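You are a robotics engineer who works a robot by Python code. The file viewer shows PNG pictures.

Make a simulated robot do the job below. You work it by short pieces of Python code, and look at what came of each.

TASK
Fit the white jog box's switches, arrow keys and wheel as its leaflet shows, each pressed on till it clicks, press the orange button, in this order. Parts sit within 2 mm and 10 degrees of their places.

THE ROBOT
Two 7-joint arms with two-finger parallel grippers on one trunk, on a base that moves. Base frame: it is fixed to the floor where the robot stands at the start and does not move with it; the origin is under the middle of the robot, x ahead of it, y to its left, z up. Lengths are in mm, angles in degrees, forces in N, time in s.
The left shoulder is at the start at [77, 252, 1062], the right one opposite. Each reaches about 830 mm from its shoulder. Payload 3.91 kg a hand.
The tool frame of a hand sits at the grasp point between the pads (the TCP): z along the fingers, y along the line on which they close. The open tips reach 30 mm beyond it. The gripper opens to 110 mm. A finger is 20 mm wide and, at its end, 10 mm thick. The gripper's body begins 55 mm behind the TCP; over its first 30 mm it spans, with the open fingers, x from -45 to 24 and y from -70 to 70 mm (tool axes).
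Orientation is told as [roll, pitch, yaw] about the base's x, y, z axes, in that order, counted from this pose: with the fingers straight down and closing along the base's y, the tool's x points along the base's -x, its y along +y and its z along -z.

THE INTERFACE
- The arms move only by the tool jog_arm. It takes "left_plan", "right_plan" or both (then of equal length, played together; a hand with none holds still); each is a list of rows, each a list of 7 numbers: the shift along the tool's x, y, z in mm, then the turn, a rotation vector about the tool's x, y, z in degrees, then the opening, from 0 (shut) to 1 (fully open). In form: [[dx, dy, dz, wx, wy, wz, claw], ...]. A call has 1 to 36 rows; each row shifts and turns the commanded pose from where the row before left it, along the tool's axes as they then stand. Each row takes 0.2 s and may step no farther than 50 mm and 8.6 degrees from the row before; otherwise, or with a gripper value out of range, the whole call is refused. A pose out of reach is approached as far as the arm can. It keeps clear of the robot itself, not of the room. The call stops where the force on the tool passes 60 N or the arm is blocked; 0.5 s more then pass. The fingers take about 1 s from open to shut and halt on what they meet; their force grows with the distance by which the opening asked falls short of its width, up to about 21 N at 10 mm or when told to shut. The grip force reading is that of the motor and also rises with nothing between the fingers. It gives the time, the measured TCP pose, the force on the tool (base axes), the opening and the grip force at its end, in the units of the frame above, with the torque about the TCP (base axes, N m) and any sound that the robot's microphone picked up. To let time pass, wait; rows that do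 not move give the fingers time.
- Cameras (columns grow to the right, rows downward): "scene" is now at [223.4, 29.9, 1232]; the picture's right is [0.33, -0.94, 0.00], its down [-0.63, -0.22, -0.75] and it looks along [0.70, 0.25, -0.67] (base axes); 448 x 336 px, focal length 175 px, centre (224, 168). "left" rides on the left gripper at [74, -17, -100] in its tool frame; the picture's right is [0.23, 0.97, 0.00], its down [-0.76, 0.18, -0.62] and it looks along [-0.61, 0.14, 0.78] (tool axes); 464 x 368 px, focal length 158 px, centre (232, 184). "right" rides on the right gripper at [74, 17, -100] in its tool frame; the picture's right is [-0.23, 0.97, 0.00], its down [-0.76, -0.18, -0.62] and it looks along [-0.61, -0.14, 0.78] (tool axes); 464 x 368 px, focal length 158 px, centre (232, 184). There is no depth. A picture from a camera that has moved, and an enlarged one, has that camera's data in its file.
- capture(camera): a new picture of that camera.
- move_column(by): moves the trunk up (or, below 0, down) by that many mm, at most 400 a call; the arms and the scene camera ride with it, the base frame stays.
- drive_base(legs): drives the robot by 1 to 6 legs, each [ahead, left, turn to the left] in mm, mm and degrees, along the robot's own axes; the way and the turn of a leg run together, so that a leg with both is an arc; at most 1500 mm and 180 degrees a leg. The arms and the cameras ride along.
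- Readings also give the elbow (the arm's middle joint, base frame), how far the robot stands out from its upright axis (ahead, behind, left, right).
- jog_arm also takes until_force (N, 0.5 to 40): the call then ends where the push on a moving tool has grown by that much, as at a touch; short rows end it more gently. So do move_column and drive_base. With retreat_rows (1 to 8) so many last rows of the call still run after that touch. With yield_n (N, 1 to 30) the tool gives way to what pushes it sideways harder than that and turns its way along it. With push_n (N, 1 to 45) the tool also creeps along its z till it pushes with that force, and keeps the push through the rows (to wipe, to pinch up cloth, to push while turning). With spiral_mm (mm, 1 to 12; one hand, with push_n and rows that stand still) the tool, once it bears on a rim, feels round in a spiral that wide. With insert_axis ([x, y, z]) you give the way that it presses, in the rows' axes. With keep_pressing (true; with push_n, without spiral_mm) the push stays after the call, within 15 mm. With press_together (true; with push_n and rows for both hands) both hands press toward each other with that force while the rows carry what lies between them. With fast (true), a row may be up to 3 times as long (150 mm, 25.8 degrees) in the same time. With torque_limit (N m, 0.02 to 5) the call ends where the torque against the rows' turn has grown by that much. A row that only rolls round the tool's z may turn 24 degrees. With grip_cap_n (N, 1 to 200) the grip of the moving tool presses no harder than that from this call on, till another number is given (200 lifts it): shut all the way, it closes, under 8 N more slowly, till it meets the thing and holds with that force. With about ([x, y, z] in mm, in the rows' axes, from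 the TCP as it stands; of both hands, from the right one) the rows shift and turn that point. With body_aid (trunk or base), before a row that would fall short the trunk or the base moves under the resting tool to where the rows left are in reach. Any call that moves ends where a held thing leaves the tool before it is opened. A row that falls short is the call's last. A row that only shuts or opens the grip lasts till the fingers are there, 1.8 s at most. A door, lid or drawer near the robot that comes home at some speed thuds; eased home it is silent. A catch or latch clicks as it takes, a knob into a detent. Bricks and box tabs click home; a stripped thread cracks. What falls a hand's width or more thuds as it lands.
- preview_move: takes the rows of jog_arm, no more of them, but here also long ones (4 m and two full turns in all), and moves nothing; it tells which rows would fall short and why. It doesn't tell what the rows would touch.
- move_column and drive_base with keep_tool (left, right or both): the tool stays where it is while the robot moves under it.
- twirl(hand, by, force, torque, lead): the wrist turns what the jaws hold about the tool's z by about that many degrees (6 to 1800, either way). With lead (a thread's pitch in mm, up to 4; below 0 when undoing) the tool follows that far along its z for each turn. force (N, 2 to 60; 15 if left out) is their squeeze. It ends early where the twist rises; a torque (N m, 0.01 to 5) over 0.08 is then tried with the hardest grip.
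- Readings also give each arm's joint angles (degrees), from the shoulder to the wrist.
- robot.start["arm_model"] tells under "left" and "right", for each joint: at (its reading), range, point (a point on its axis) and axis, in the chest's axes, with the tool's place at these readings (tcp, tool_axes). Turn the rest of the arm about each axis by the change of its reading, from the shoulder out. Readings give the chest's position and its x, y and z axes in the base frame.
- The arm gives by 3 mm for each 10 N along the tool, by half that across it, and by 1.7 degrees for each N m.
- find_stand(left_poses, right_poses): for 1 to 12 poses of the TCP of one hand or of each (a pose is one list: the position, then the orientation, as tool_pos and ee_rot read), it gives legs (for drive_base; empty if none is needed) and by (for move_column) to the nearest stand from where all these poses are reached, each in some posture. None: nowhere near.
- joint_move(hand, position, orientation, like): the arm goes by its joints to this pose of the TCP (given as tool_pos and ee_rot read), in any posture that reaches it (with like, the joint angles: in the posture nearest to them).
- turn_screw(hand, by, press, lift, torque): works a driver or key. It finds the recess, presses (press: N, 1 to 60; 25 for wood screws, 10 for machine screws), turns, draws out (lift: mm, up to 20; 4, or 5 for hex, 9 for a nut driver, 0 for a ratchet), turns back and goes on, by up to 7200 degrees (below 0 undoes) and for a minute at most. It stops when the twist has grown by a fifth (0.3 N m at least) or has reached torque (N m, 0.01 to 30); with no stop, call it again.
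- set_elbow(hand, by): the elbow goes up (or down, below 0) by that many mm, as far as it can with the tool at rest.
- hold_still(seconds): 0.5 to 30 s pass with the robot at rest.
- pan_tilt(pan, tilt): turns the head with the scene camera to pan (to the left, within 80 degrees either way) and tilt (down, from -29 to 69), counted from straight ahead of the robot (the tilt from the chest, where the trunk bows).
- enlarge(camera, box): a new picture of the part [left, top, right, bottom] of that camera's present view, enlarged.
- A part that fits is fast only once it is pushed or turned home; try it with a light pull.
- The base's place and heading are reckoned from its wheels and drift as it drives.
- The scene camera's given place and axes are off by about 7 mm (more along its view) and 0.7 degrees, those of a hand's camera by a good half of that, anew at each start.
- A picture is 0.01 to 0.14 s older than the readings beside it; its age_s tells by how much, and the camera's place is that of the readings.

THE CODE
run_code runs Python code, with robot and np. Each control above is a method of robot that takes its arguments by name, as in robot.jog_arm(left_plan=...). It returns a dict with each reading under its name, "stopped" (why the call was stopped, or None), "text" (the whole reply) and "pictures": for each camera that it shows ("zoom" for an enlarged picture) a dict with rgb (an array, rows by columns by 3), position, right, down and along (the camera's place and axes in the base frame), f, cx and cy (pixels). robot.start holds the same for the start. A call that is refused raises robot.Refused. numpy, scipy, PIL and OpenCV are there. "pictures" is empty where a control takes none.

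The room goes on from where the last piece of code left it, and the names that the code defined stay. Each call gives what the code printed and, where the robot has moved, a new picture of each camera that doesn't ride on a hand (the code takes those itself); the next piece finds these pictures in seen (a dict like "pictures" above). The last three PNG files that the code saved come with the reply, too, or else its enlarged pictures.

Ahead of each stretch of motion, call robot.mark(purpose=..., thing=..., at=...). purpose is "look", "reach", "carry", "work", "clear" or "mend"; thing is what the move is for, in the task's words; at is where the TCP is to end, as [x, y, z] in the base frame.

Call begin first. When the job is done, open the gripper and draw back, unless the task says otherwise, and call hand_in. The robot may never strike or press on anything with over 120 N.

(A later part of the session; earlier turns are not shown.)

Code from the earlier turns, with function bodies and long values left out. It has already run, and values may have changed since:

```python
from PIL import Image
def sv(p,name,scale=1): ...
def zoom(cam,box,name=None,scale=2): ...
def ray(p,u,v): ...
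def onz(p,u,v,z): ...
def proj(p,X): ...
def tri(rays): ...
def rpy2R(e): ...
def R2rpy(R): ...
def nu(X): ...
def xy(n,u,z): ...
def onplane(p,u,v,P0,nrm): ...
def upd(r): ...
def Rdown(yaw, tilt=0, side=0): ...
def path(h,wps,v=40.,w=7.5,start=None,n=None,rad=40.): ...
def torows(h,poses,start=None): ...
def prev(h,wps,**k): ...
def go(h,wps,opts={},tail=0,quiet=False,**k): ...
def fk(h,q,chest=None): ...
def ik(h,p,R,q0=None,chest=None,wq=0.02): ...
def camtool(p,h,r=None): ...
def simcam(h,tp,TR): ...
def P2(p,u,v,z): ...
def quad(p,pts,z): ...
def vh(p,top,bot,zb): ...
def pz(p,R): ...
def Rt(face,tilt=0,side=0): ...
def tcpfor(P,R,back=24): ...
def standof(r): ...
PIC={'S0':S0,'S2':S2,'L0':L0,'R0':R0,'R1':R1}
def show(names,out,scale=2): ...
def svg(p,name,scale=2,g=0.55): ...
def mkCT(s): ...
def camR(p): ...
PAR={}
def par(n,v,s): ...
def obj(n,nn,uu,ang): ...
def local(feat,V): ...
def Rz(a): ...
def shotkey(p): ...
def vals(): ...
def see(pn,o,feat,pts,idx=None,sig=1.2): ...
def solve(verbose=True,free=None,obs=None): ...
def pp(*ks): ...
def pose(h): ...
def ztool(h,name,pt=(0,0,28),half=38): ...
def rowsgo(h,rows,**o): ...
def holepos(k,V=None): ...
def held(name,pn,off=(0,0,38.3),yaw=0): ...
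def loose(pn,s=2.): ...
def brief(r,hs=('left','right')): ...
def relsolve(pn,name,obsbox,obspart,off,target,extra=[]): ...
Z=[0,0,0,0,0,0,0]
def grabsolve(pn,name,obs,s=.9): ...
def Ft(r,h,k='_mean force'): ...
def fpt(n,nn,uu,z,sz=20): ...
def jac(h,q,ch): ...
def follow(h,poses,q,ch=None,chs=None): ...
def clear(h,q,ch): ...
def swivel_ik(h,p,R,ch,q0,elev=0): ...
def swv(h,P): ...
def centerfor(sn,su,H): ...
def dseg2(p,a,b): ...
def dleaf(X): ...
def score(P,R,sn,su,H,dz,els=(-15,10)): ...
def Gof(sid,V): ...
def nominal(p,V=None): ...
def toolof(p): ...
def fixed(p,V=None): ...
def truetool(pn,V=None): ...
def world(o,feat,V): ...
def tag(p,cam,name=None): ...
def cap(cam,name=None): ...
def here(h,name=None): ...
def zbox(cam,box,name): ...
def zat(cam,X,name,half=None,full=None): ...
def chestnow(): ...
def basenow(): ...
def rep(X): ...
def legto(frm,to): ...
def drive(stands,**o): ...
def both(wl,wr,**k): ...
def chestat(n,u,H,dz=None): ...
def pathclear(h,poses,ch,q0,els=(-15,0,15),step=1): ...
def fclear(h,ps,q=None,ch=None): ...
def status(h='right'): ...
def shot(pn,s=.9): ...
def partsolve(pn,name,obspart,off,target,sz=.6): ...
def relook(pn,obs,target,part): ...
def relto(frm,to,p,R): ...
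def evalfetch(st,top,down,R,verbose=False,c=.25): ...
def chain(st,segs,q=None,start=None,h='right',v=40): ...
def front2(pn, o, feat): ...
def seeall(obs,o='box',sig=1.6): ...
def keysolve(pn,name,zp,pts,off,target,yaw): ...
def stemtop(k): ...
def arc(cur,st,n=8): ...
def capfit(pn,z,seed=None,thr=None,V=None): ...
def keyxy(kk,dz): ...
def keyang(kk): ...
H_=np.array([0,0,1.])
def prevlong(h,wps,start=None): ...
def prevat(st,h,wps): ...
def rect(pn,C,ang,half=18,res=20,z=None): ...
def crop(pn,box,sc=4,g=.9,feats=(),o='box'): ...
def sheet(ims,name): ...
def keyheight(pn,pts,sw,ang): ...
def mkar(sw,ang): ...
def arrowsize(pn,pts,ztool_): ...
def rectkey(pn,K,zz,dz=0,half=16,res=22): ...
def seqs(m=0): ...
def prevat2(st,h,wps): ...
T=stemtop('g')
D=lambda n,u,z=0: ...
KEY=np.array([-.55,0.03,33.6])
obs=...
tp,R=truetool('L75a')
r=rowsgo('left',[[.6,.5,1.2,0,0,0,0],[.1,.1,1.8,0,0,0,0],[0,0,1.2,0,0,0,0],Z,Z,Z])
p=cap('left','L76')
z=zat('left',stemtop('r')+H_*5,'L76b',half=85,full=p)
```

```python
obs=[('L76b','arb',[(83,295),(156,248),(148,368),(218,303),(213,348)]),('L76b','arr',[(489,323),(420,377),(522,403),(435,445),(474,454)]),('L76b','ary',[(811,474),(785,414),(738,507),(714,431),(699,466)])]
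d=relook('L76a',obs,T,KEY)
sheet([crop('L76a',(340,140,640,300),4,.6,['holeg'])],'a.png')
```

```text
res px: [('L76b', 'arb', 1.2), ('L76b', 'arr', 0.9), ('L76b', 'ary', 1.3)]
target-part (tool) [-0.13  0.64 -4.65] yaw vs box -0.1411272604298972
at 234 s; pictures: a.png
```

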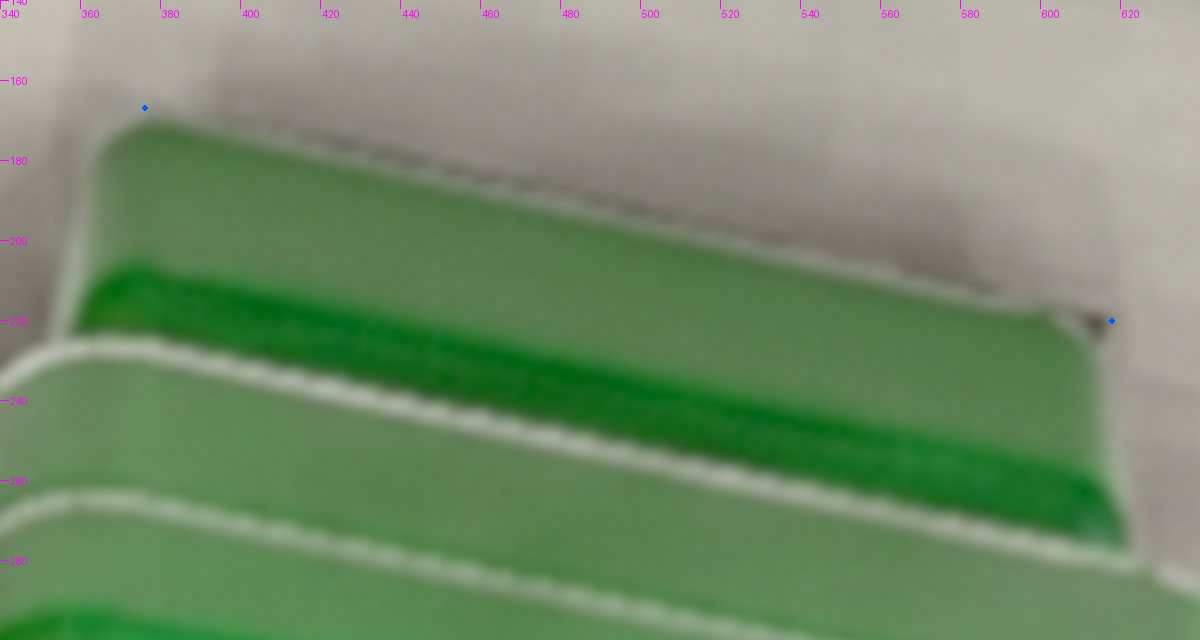

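```python
r=rowsgo('left',[[-.35,.5,.3,0,0,0,0],[0,0,1.5,0,0,0,0],[0,0,2.2,0,0,0,0],[0,0,2.5,0,0,0,0],[0,0,2.2,0,0,0,0],Z,Z,Z]); print('tool F',Ft(r,'left'),r.get('heard'))
z=ztool('left','L77a',(0,0,38),38); svg(z,'a.png',2,.9); sheet([crop('L72a',(340,160,640,320),2,.6),crop('L77a',(340,160,640,320),2,.6)],'b.png')
```

```text
t 235.8 stopped: None
left [588.9, 579.0, 904.9] [0.0, -0.2, -25.5] F [0.0, 1.3, 8.4] mean [-0.05, 1.13, 8.1] T [0.07, 0.0, -0.01] w 24.3 20.5 J [89.2, 58.0, -105.7, 108.0, -103.2, 69.0, -126.6] E [508.9, 853.1, 1211.7]
tool F [ 0.5  1.  -8.1] None
at 236 s; pictures: scene, a.png, b.png
```

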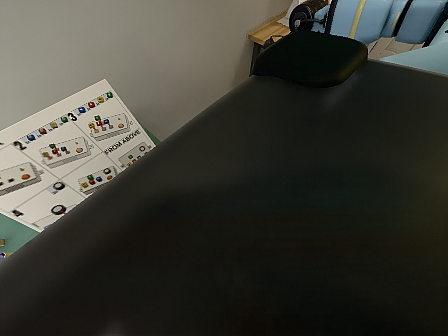

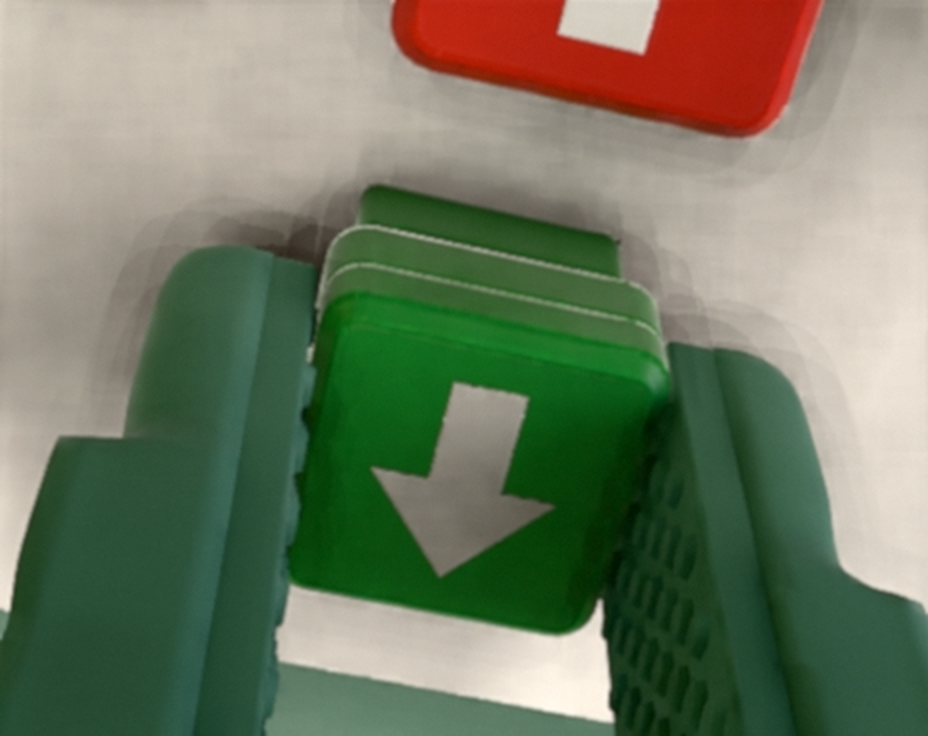

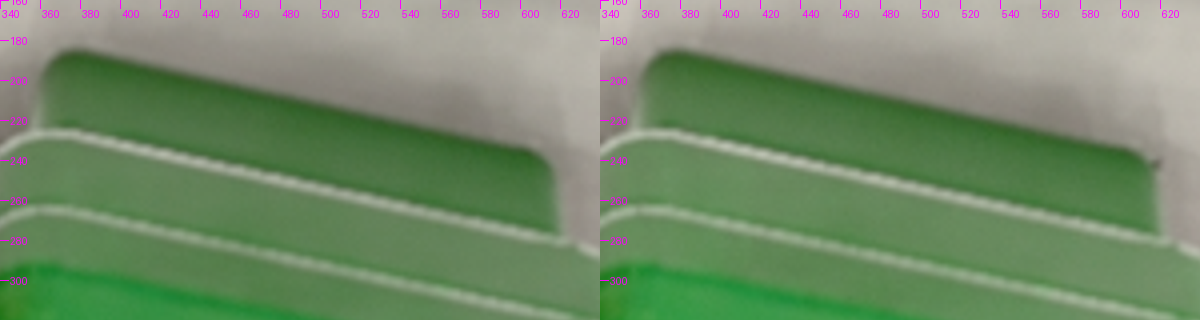

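```python
r=rowsgo('left',[[.05,.25,2.,0,0,0,0],[0,.15,2.,0,0,0,0],[0,0,1.5,0,0,0,0],Z,Z,Z]); print('tool F',Ft(r,'left'),r.get('heard'))
z=ztool('left','L78a',(0,0,38),38); svg(z,'a.png',2,.9); sheet([crop('L77a',(340,160,640,320),2,.6),crop('L78a',(340,160,640,320),2,.6)],'b.png')
```

```text
t 237.1 stopped: None
left [589.7, 580.0, 904.6] [0.0, -0.4, -25.5] F [-1.4, 3.5, 22.0] mean [-0.8, 2.83, 22.22] T [0.09, 0.08, 0.0] w 24.6 20.9 J [88.9, 58.0, -105.6, 107.8, -103.4, 68.7, -126.7] E [506.8, 853.1, 1207.6]
tool F [  1.79   2.21 -22.23] None
at 237 s; pictures: scene, a.png, b.png
```

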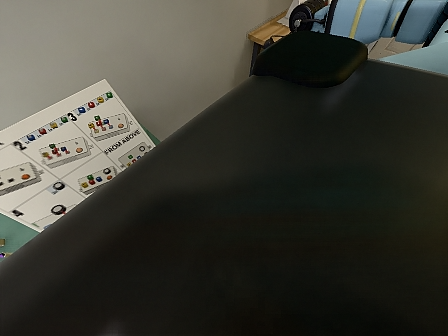

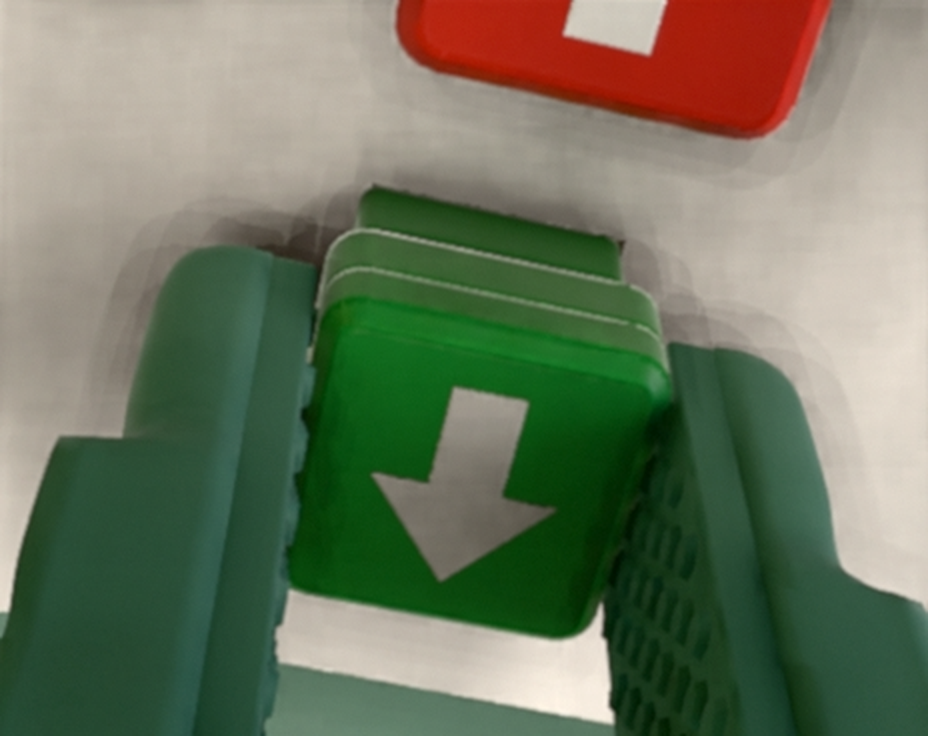

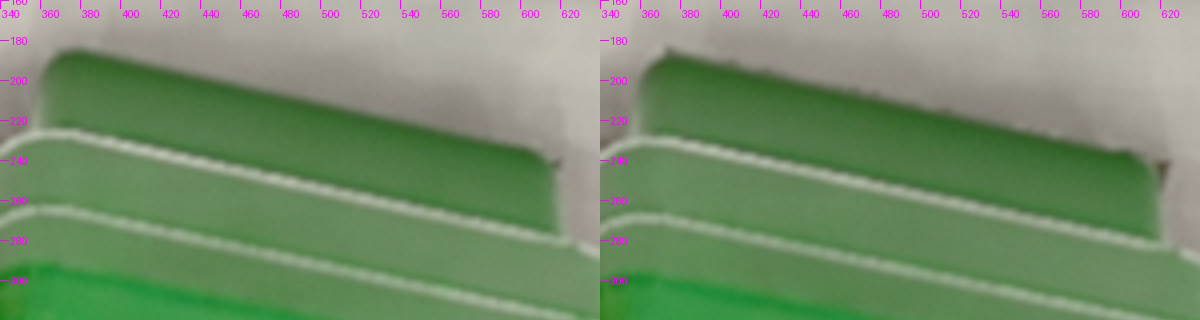

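```python
r=rowsgo('left',[[.2,.45,0,0,0,0,0],[.2,.45,0,0,0,0,0],[.1,.35,0,0,0,0,0],Z,Z,Z]); print('tool F',Ft(r,'left'),r.get('heard'))
z=ztool('left','L79a',(0,0,38),38); svg(z,'a.png',2,.9); sheet([crop('L78a',(340,160,640,320),2,.6),crop('L79a',(340,160,640,320),2,.6)],'b.png')
```

```text
t 238.4 stopped: None
left [590.0, 580.1, 904.6] [-0.2, -0.3, -25.6] F [-2.1, -0.3, 16.8] mean [-1.94, 0.34, 17.74] T [0.0, 0.07, 0.0] w 24.4 20.7 J [88.9, 58.1, -105.6, 107.8, -103.2, 68.5, -127.0] E [506.8, 853.1, 1207.6]
tool F [  1.8   -0.59 -17.75] None
at 238 s; pictures: scene, a.png, b.png
```

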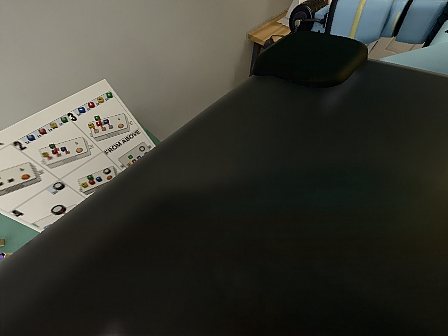

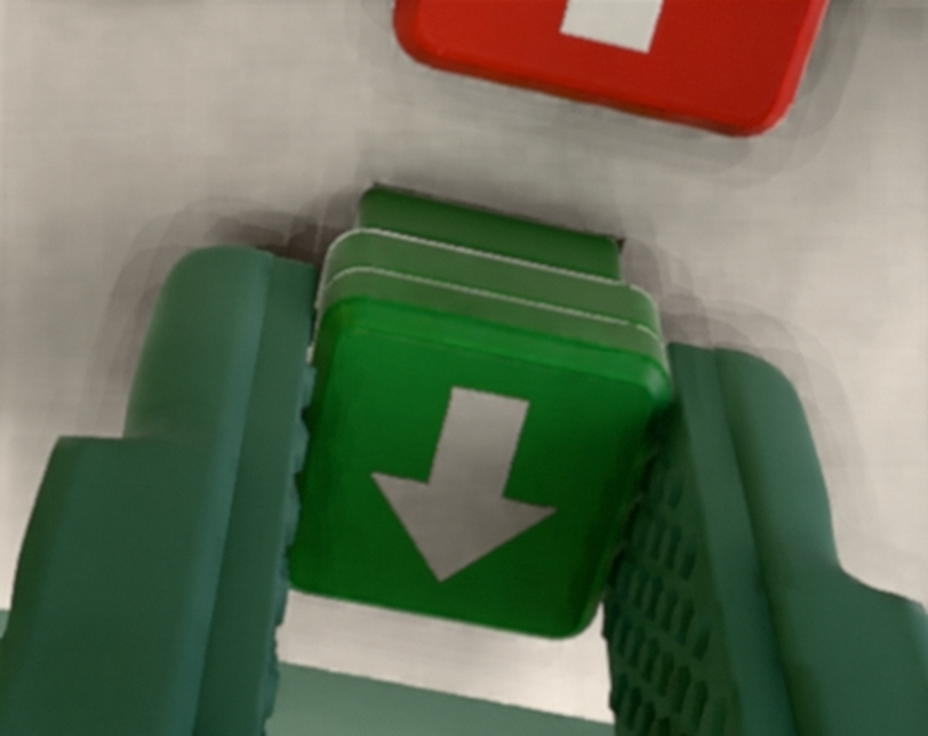

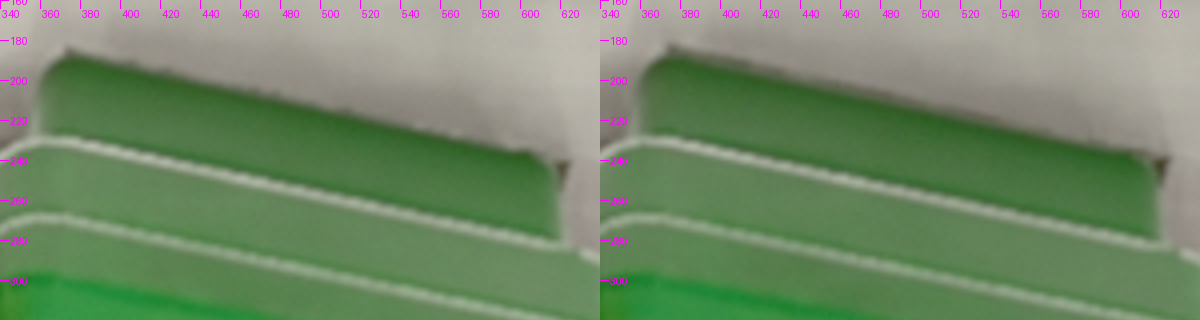

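```python
r=rowsgo('left',[[.4,.3,0,0,0,0,0],[.4,.3,0,0,0,0,0],[.3,.15,0,0,0,0,0],Z,Z,Z]); print('tool F',Ft(r,'left'),r.get('heard'))
z=ztool('left','L80a',(0,0,38),38); svg(z,'a.png',2,.9); sheet([crop('L79a',(340,160,640,320),2,.6),crop('L80a',(340,160,640,320),2,.6)],'b.png')
```

```text
t 239.7 stopped: None
left [589.9, 580.5, 904.6] [-0.6, -0.6, -25.7] F [-1.4, -3.2, 18.4] mean [-1.56, -2.65, 18.51] T [-0.09, 0.06, -0.01] w 24.4 20.9 J [88.8, 58.4, -105.5, 108.0, -103.3, 68.2, -127.1] E [504.5, 856.2, 1209.6]
tool F [  0.06  -3.26 -18.48] None
at 240 s; pictures: scene, a.png, b.png
```

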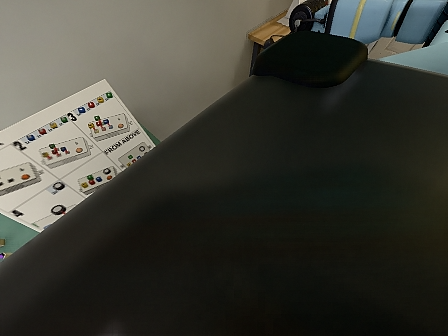

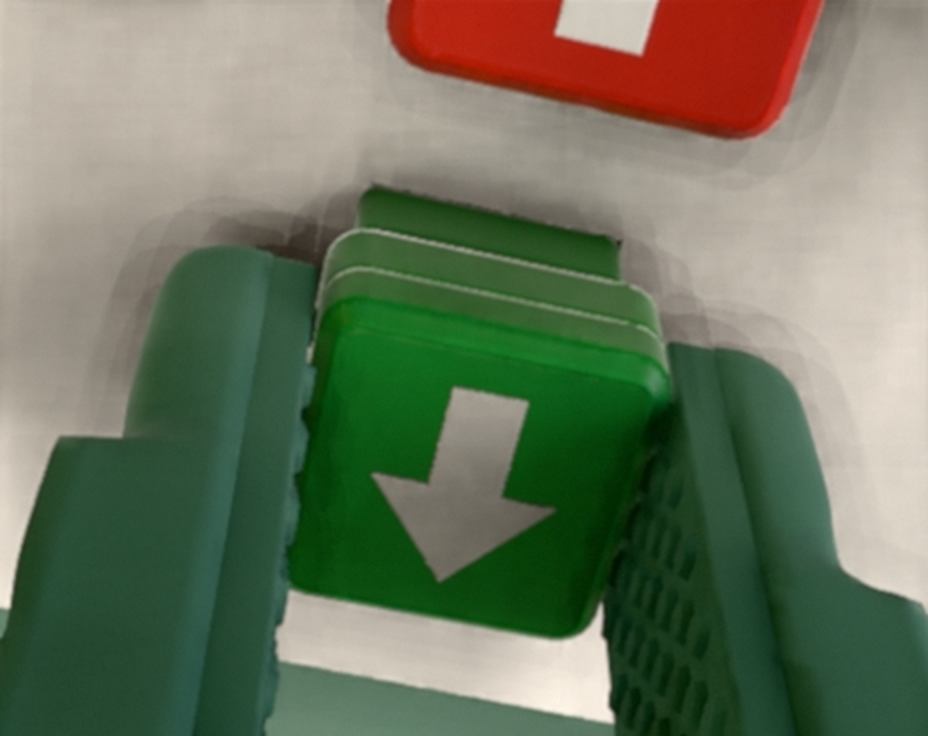

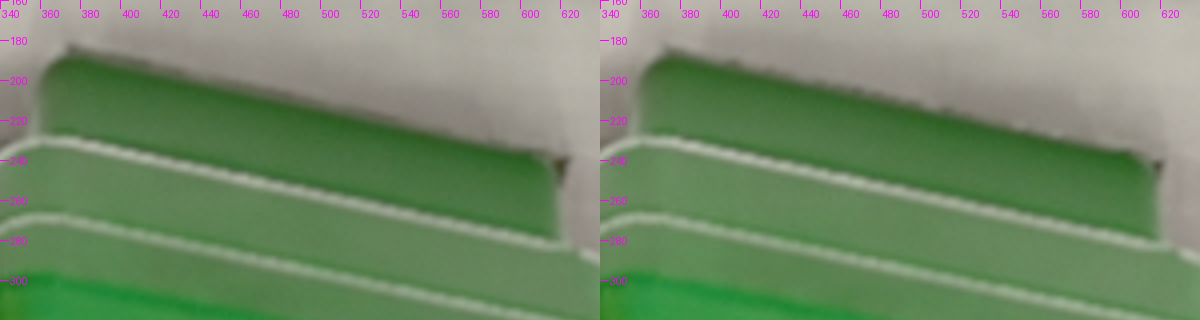

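```python
r=rowsgo('left',[[0.05,0,-1,0,0,0,0],[0.05,0,-1,0,0,0,0],[0,0,-1,0,0,0,0],Z,Z,Z]); print('tool F',Ft(r,'left'),r.get('heard'))
z=ztool('left','L81a',(0,0,38),38); svg(z,'a.png',2,.9)
M=Image.new('RGB',(1280,1200))
for i,(pn,y0) in enumerate([('L70a',140),('L80a',165),('L81a',165)]): M.paste(crop(pn,(330,y0,650,y0+100),4,.6),(0,400*i))
M.save('b.png')
```

```text
t 241.0 stopped: None
left [589.9, 581.0, 905.0] [-0.5, -0.7, -25.7] F [0.6, -2.7, 10.2] mean [0.48, -3.2, 10.71] T [-0.05, -0.03, 0.01] w 24.4 20.5 J [88.8, 58.6, -105.5, 108.3, -103.6, 68.3, -126.9] E [507.5, 857.2, 1210.2]
tool F [ -1.95  -2.77 -10.66] None
at 241 s; pictures: scene, a.png, b.png
```

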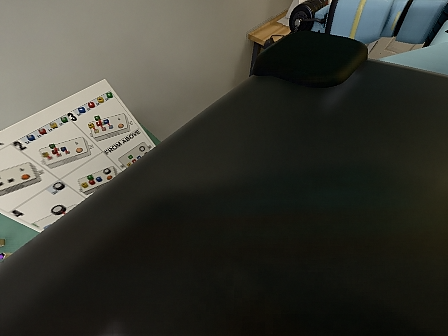

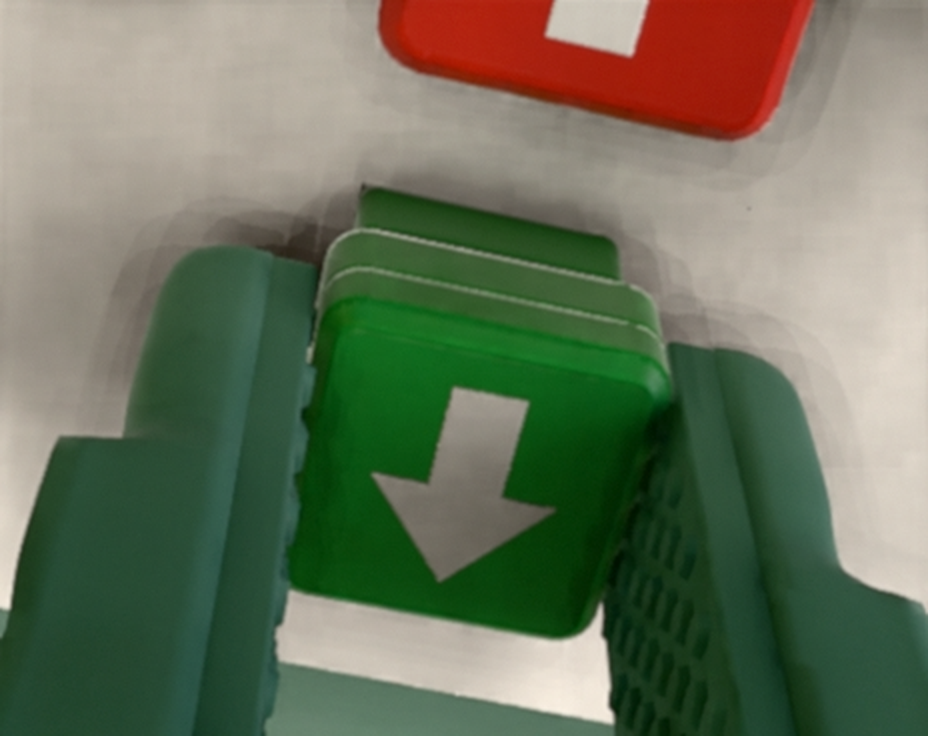

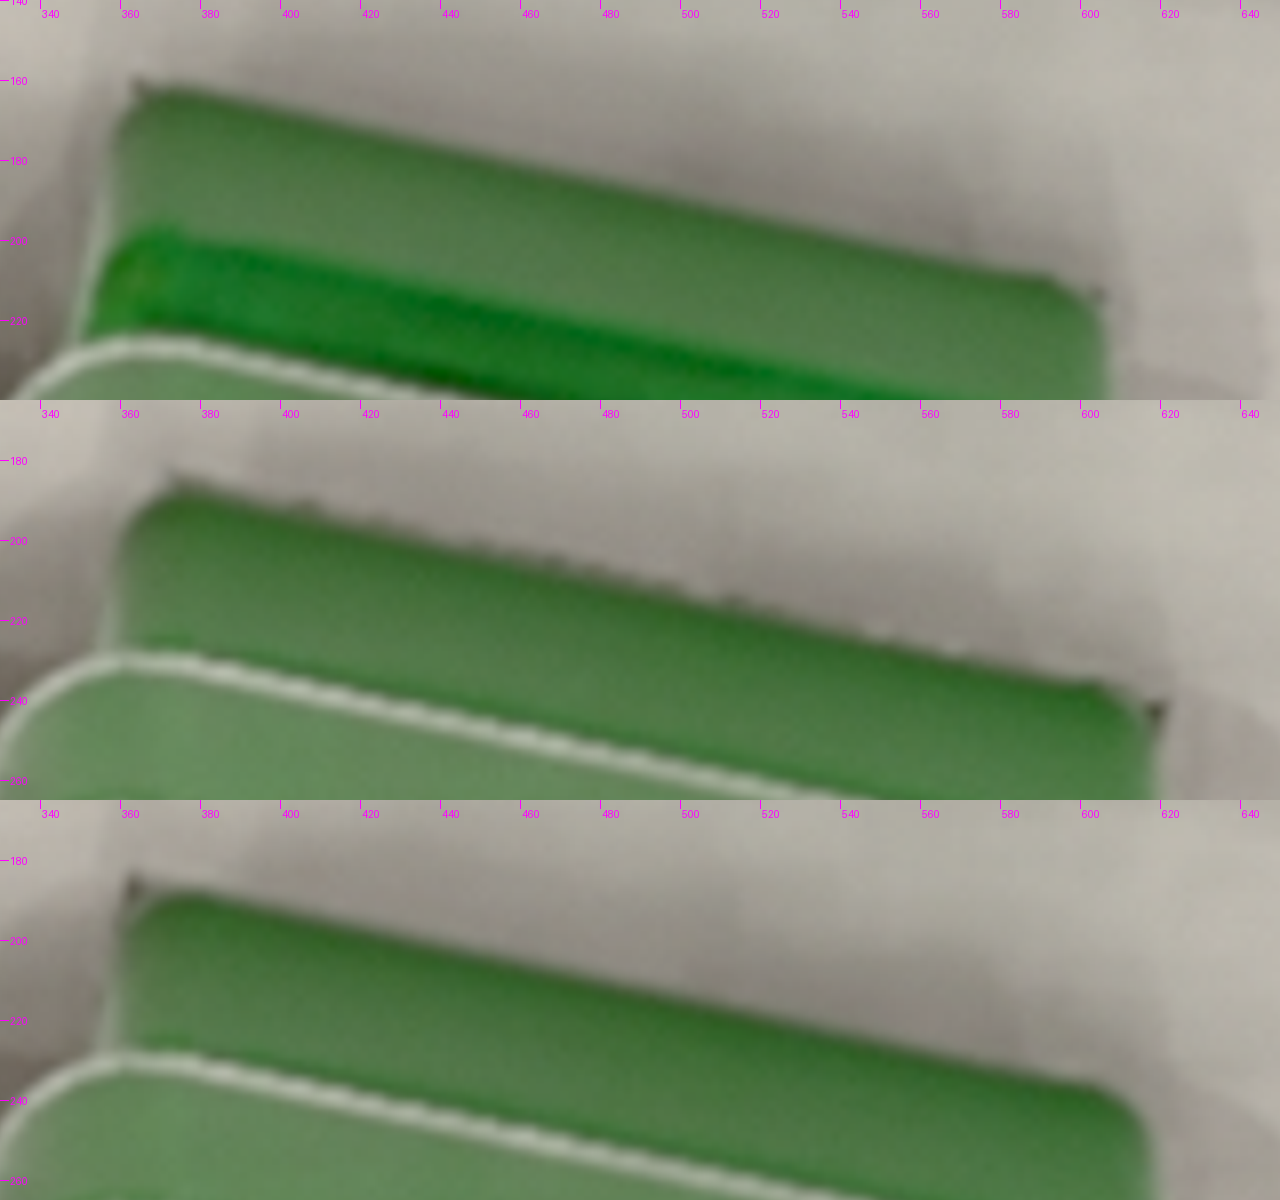

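```python
robot.mark(purpose='mend',thing='green switch',at=rep(T+H_*40))
r=rowsgo('left',[[-.25,-.6,-3,0,0,0,0],[-.1,-.35,-4,0,0,0,0],[.1,0,-5,0,0,0,0],[.2,0,-5,0,0,0,0],[0,0,-2,0,0,0,0],Z,Z]); print('tool F',Ft(r,'left'),r.get('heard'))
p=cap('left','L82')
z=ztool('left','L82a',(0,0,38),38); svg(z,'a.png',2,.8)
z=zat('left',stemtop('r')+H_*5,'L82b',half=82,full=p); svg(z,'b.png',2,1.1)
```

```text
t 242.5 stopped: None
left [589.4, 582.9, 917.7] [0.0, -0.1, -25.5] F [0.3, -0.6, 0.2] mean [-0.07, -0.02, -0.51] T [0.02, 0.0, 0.02] w 24.4 21.2 J [90.1, 59.3, -104.8, 109.6, -102.5, 70.5, -126.8] E [503.7, 860.3, 1214.1]
tool F [ 0.06 -0.05  0.51] None
at 243 s; pictures: scene, a.png, b.png
```

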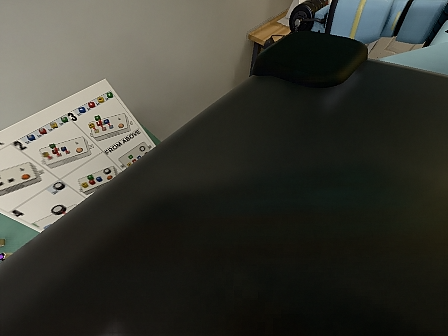

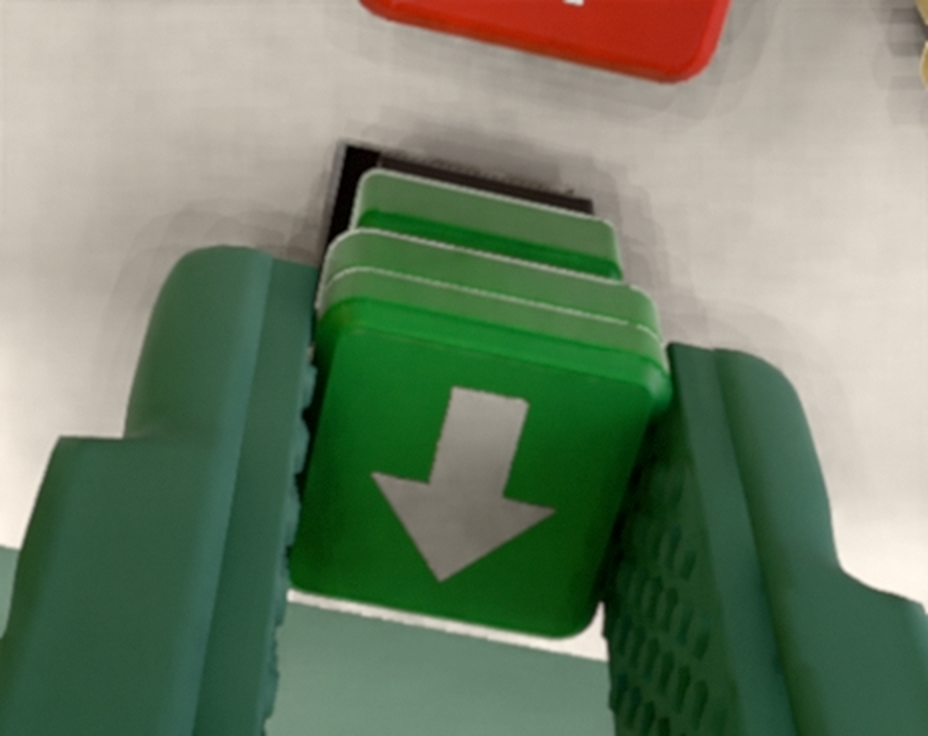

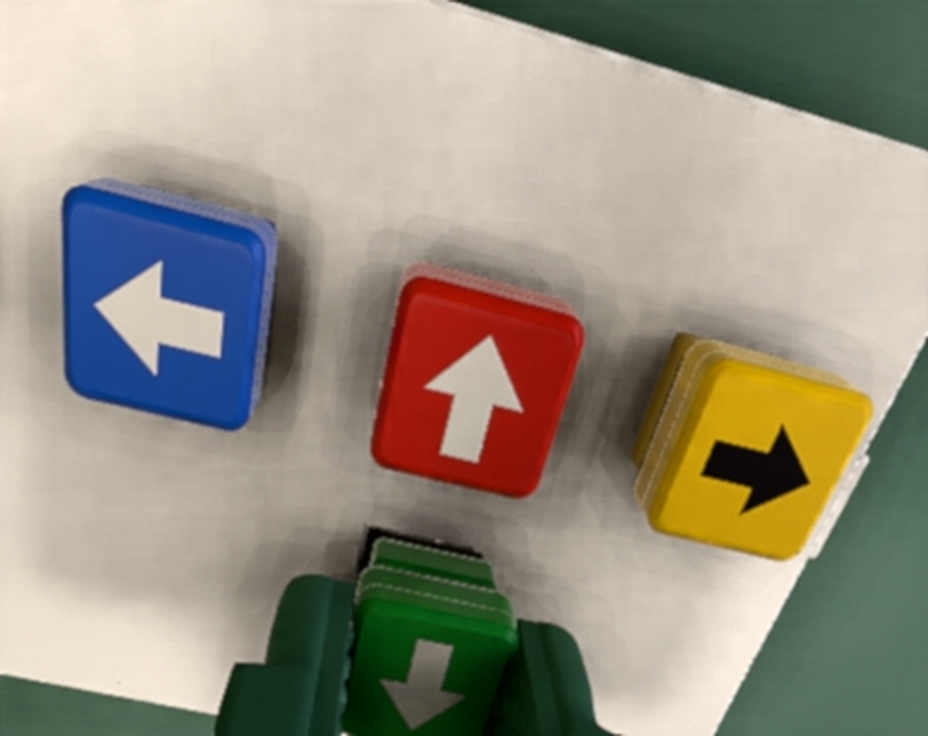

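```python
obs=[('L82b','arb',[(93,305),(163,259),(156,377),(224,313),(220,358)]),('L82b','arr',[(491,334),(424,388),(524,413),(440,455),(478,464)]),('L82b','ary',[(811,482),(783,424),(740,515),(715,440),(701,474)]),('L82a','holeg',[(341,141),(574,191)])]
KEY2=KEY+[0,0,-.4]
d=relook('L82a',obs,T,KEY2)
d,KG,dy=keysolve('L82a','hk','L82a',[(441,582),(370,472),(557,511),(453,387),(529,401)],(-.55,0,33.2),T,0)
sheet([crop('L82a',(310,120,630,260),4,.5,['holeg'])],'a.png')
```

```text
res px: [('L82b', 'arb', 1.4), ('L82b', 'arr', 1.1), ('L82b', 'ary', 1.4), ('L82a', 'holeg', 0.7)]
target-part (tool) [-1.51 -2.3   3.04] yaw vs box -0.09715275690421521
res px: [('L82a', 'arrow', 0.7)]
tool [584.79 582.65 916.41] [ -0.02  -0.07 -25.8 ] key base in tool [-0.72  0.21 33.22] arrow in box frame 0.09825121044619323 tilt [0.07 0.04] 
 target-part (tool axes) [-1.35 -2.49  3.02]
at 243 s; pictures: a.png
```

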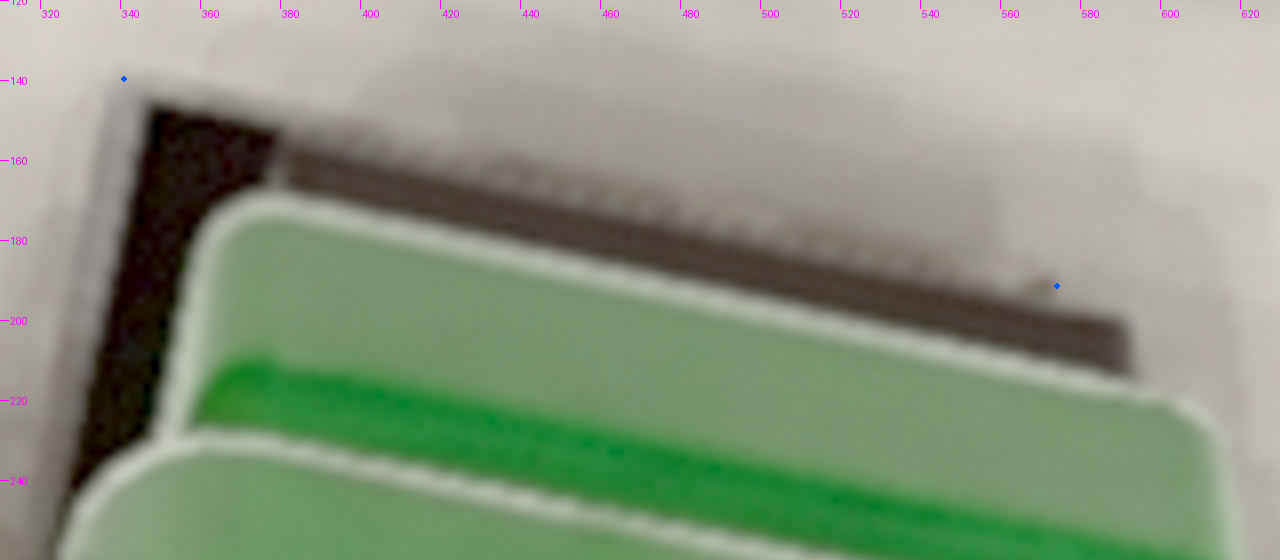

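```python
r=rowsgo('left',[[-.8,-1.2,-2.5,0,0,0,0],[-.7,-1.1,0,0,0,0,0],[-.1,-.1,2.0,0,0,0,0],[0,0,1.2,0,0,0,0],Z,Z]); print('tool F',Ft(r,'left'),r.get('heard'))
p=cap('left','L83')
z=ztool('left','L83a',(0,0,38),38); svg(z,'a.png',2,.8)
z=zat('left',stemtop('r')+H_*5,'L83b',half=82,full=p); svg(z,'b.png',2,1.1)
```

```text
t 243.8 stopped: None
left [588.7, 580.5, 916.8] [0.0, -0.1, -25.6] F [0.4, 0.1, 0.1] mean [0.24, 0.24, -0.16] T [0.02, 0.01, -0.01] w 24.4 20.5 J [89.9, 58.8, -104.7, 109.2, -102.5, 70.5, -126.7] E [504.6, 859.2, 1212.5]
tool F [-0.11  0.32  0.16] None
at 244 s; pictures: scene, a.png, b.png
```

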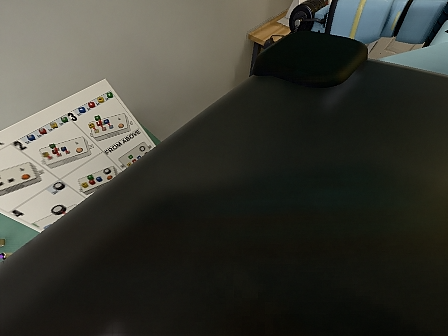

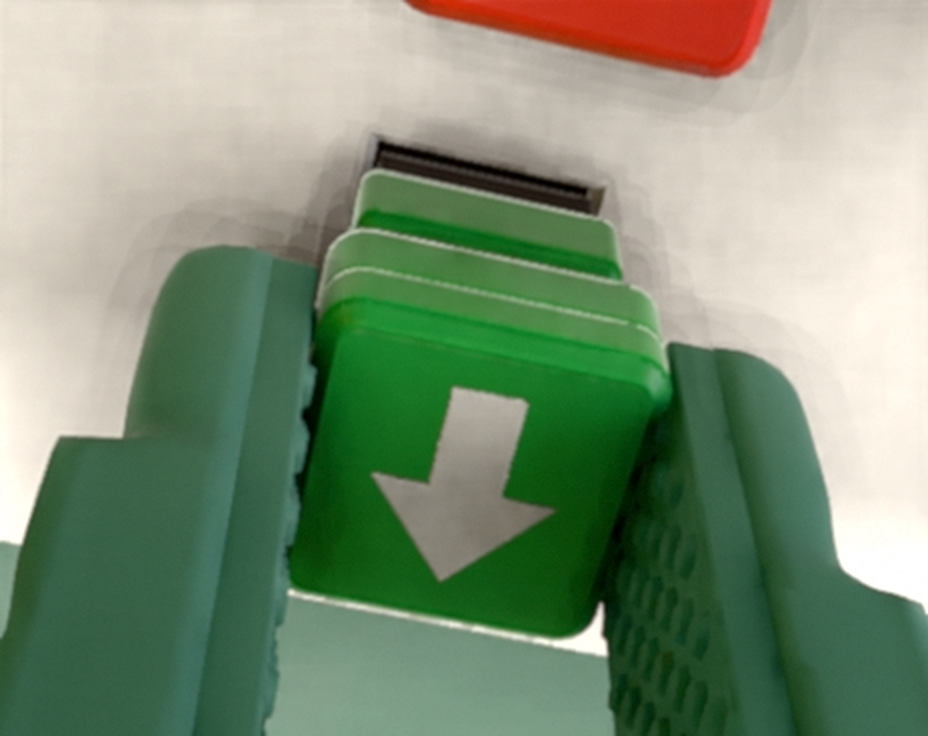

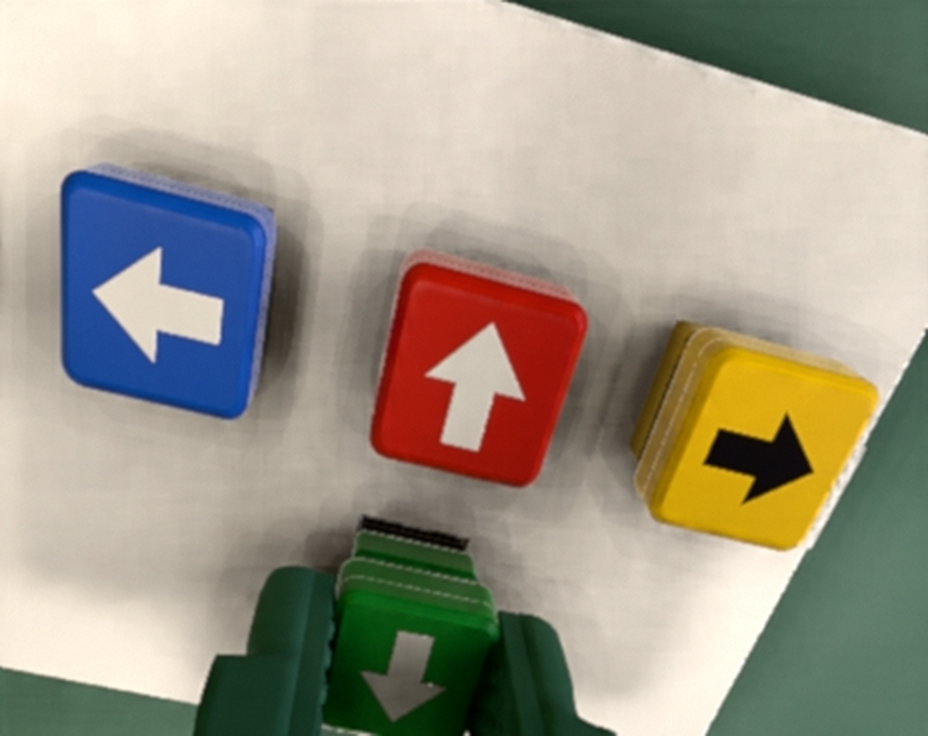

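```python
KEY2=np.array([-.7,.12,33.2])
obs=[('L83b','arb',[(91,291),(162,245),(155,364),(224,300),(220,346)]),('L83b','arr',[(493,321),(425,375),(526,401),(440,443),(478,452)]),('L83b','ary',[(814,471),(788,411),(742,504),(719,428),(704,463)]),('L83a','holeg',[(372,133),(607,187)])]
d=relook('L83a',obs,T,KEY2)
sheet([crop('L83a',(330,110,650,250),4,.5,['holeg'])],'a.png')
```

```text
res px: [('L83b', 'arb', 1.1), ('L83b', 'arr', 1.4), ('L83b', 'ary', 1.6), ('L83a', 'holeg', 0.6)]
target-part (tool) [0.06 0.02 2.11] yaw vs box -0.12300458382433987
at 244 s; pictures: a.png
```

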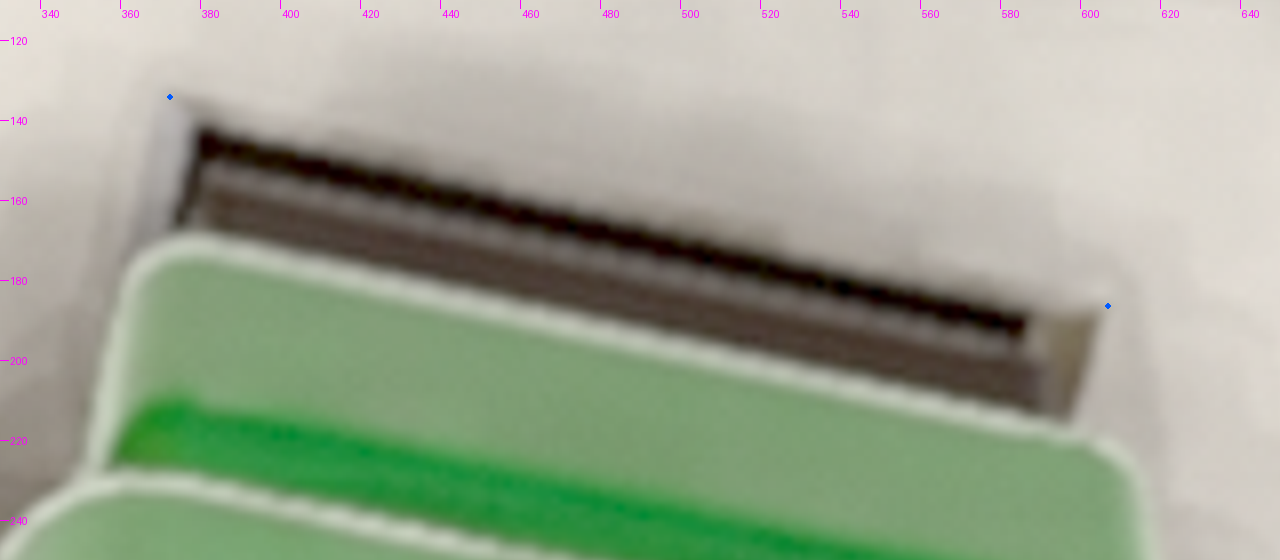

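```python
robot.mark(purpose='mend',thing='green switch',at=rep(T+H_*22))
r=rowsgo('left',[[0,0,2.2,0,0,0,0],[0,0,2.5,0,0,0,0],[0,0,2.0,0,0,0,0],Z,Z,Z]); print('tool F',Ft(r,'left'),r.get('heard'))
p=cap('left','L84')
z=ztool('left','L84a',(0,0,38),38); svg(z,'a.png',2,.8)
z=zat('left',stemtop('r')+H_*5,'L84b',half=85,full=p); svg(z,'b.png',2,1.1)
sheet([crop('L84a',(330,140,650,280),4,.6)],'c.png')
```

```text
t 245.1 stopped: None
left [590.0, 580.6, 909.0] [0.0, -0.2, -25.4] F [3.6, -0.5, 0.4] mean [1.94, -0.26, 3.14] T [0.01, -0.12, 0.01] w 24.4 20.9 J [89.1, 58.6, -104.9, 108.9, -103.4, 69.7, -126.3] E [505.1, 852.7, 1213.0]
tool F [-1.87  0.6  -3.13] None
at 245 s; pictures: scene, a.png, b.png, c.png
```

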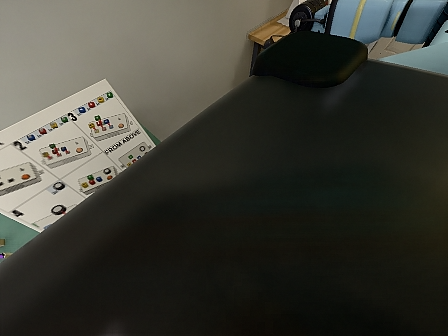

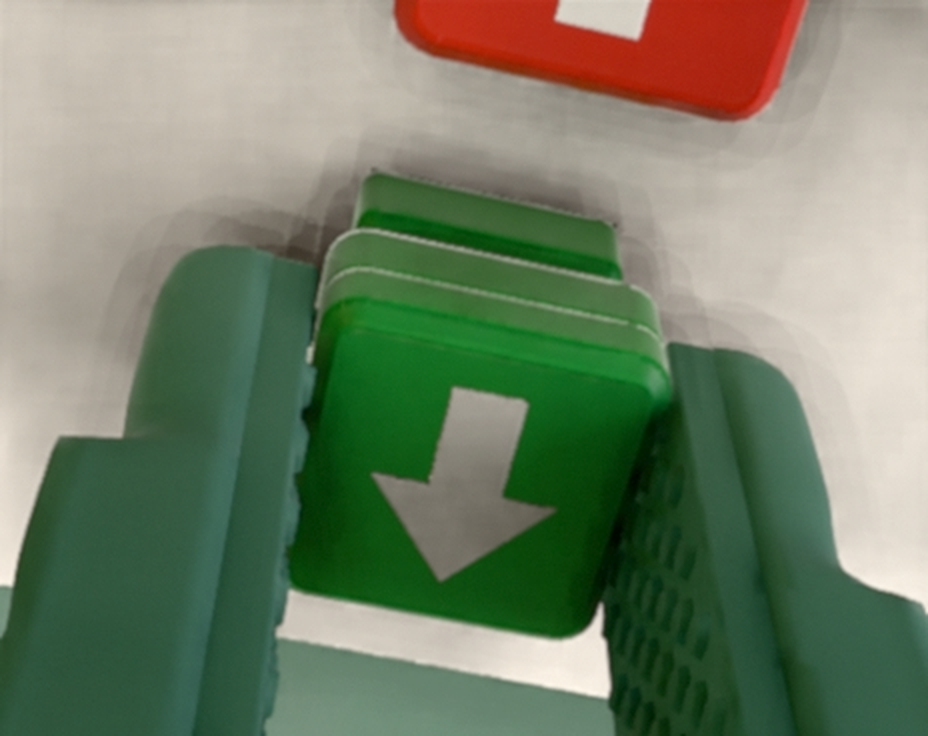

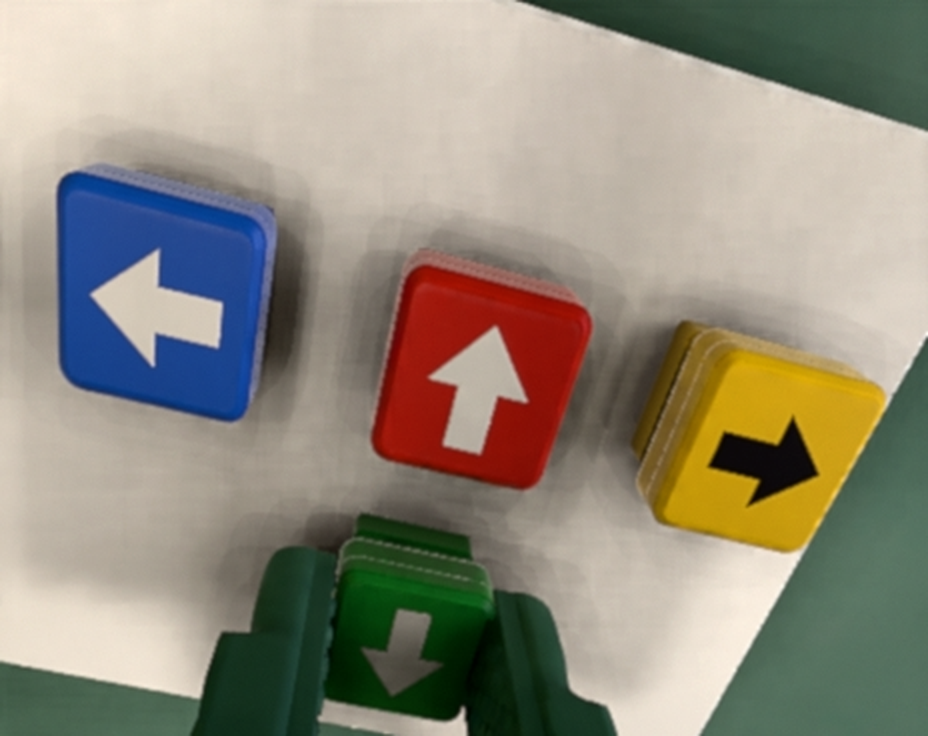

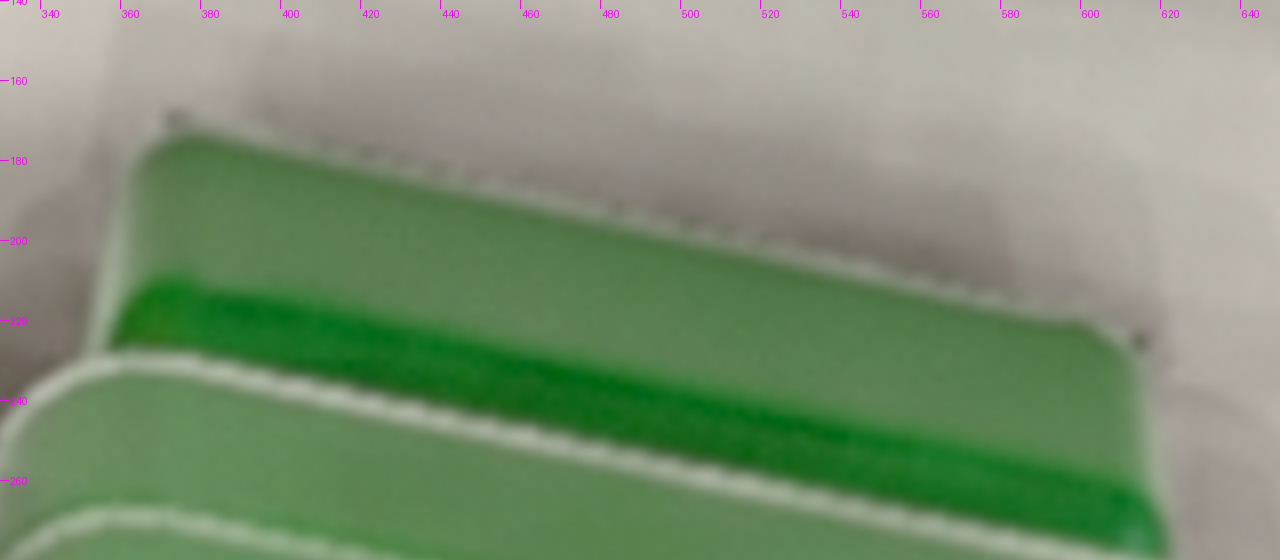

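```python
r=rowsgo('left',[[-.55,.2,.6,0,0,0,0],[-.1,.1,2.0,0,0,0,0],[0,.1,2.5,0,0,0,0],[0,.1,2.0,0,0,0,0],Z,Z,Z]); print('tool F',Ft(r,'left'),Ft(r,'left','_contact_force'),r.get('heard'))
z=ztool('left','L85a',(0,0,38),38); svg(z,'a.png',2,.8); sheet([crop('L85a',(330,150,650,290),4,.6)],'c.png')
```

```text
t 246.6 stopped: None
left [590.4, 580.0, 903.9] [-0.1, -0.1, -25.5] F [-0.1, 0.2, 6.5] mean [0.04, 0.64, 6.11] T [0.03, 0.03, -0.02] w 24.4 21.1 J [88.5, 58.2, -105.0, 107.9, -103.4, 69.2, -126.8] E [504.6, 853.6, 1207.0]
tool F [ 0.23  0.58 -6.11] [ 0.17  0.13 -6.5 ] None
at 247 s; pictures: scene, a.png, c.png
```

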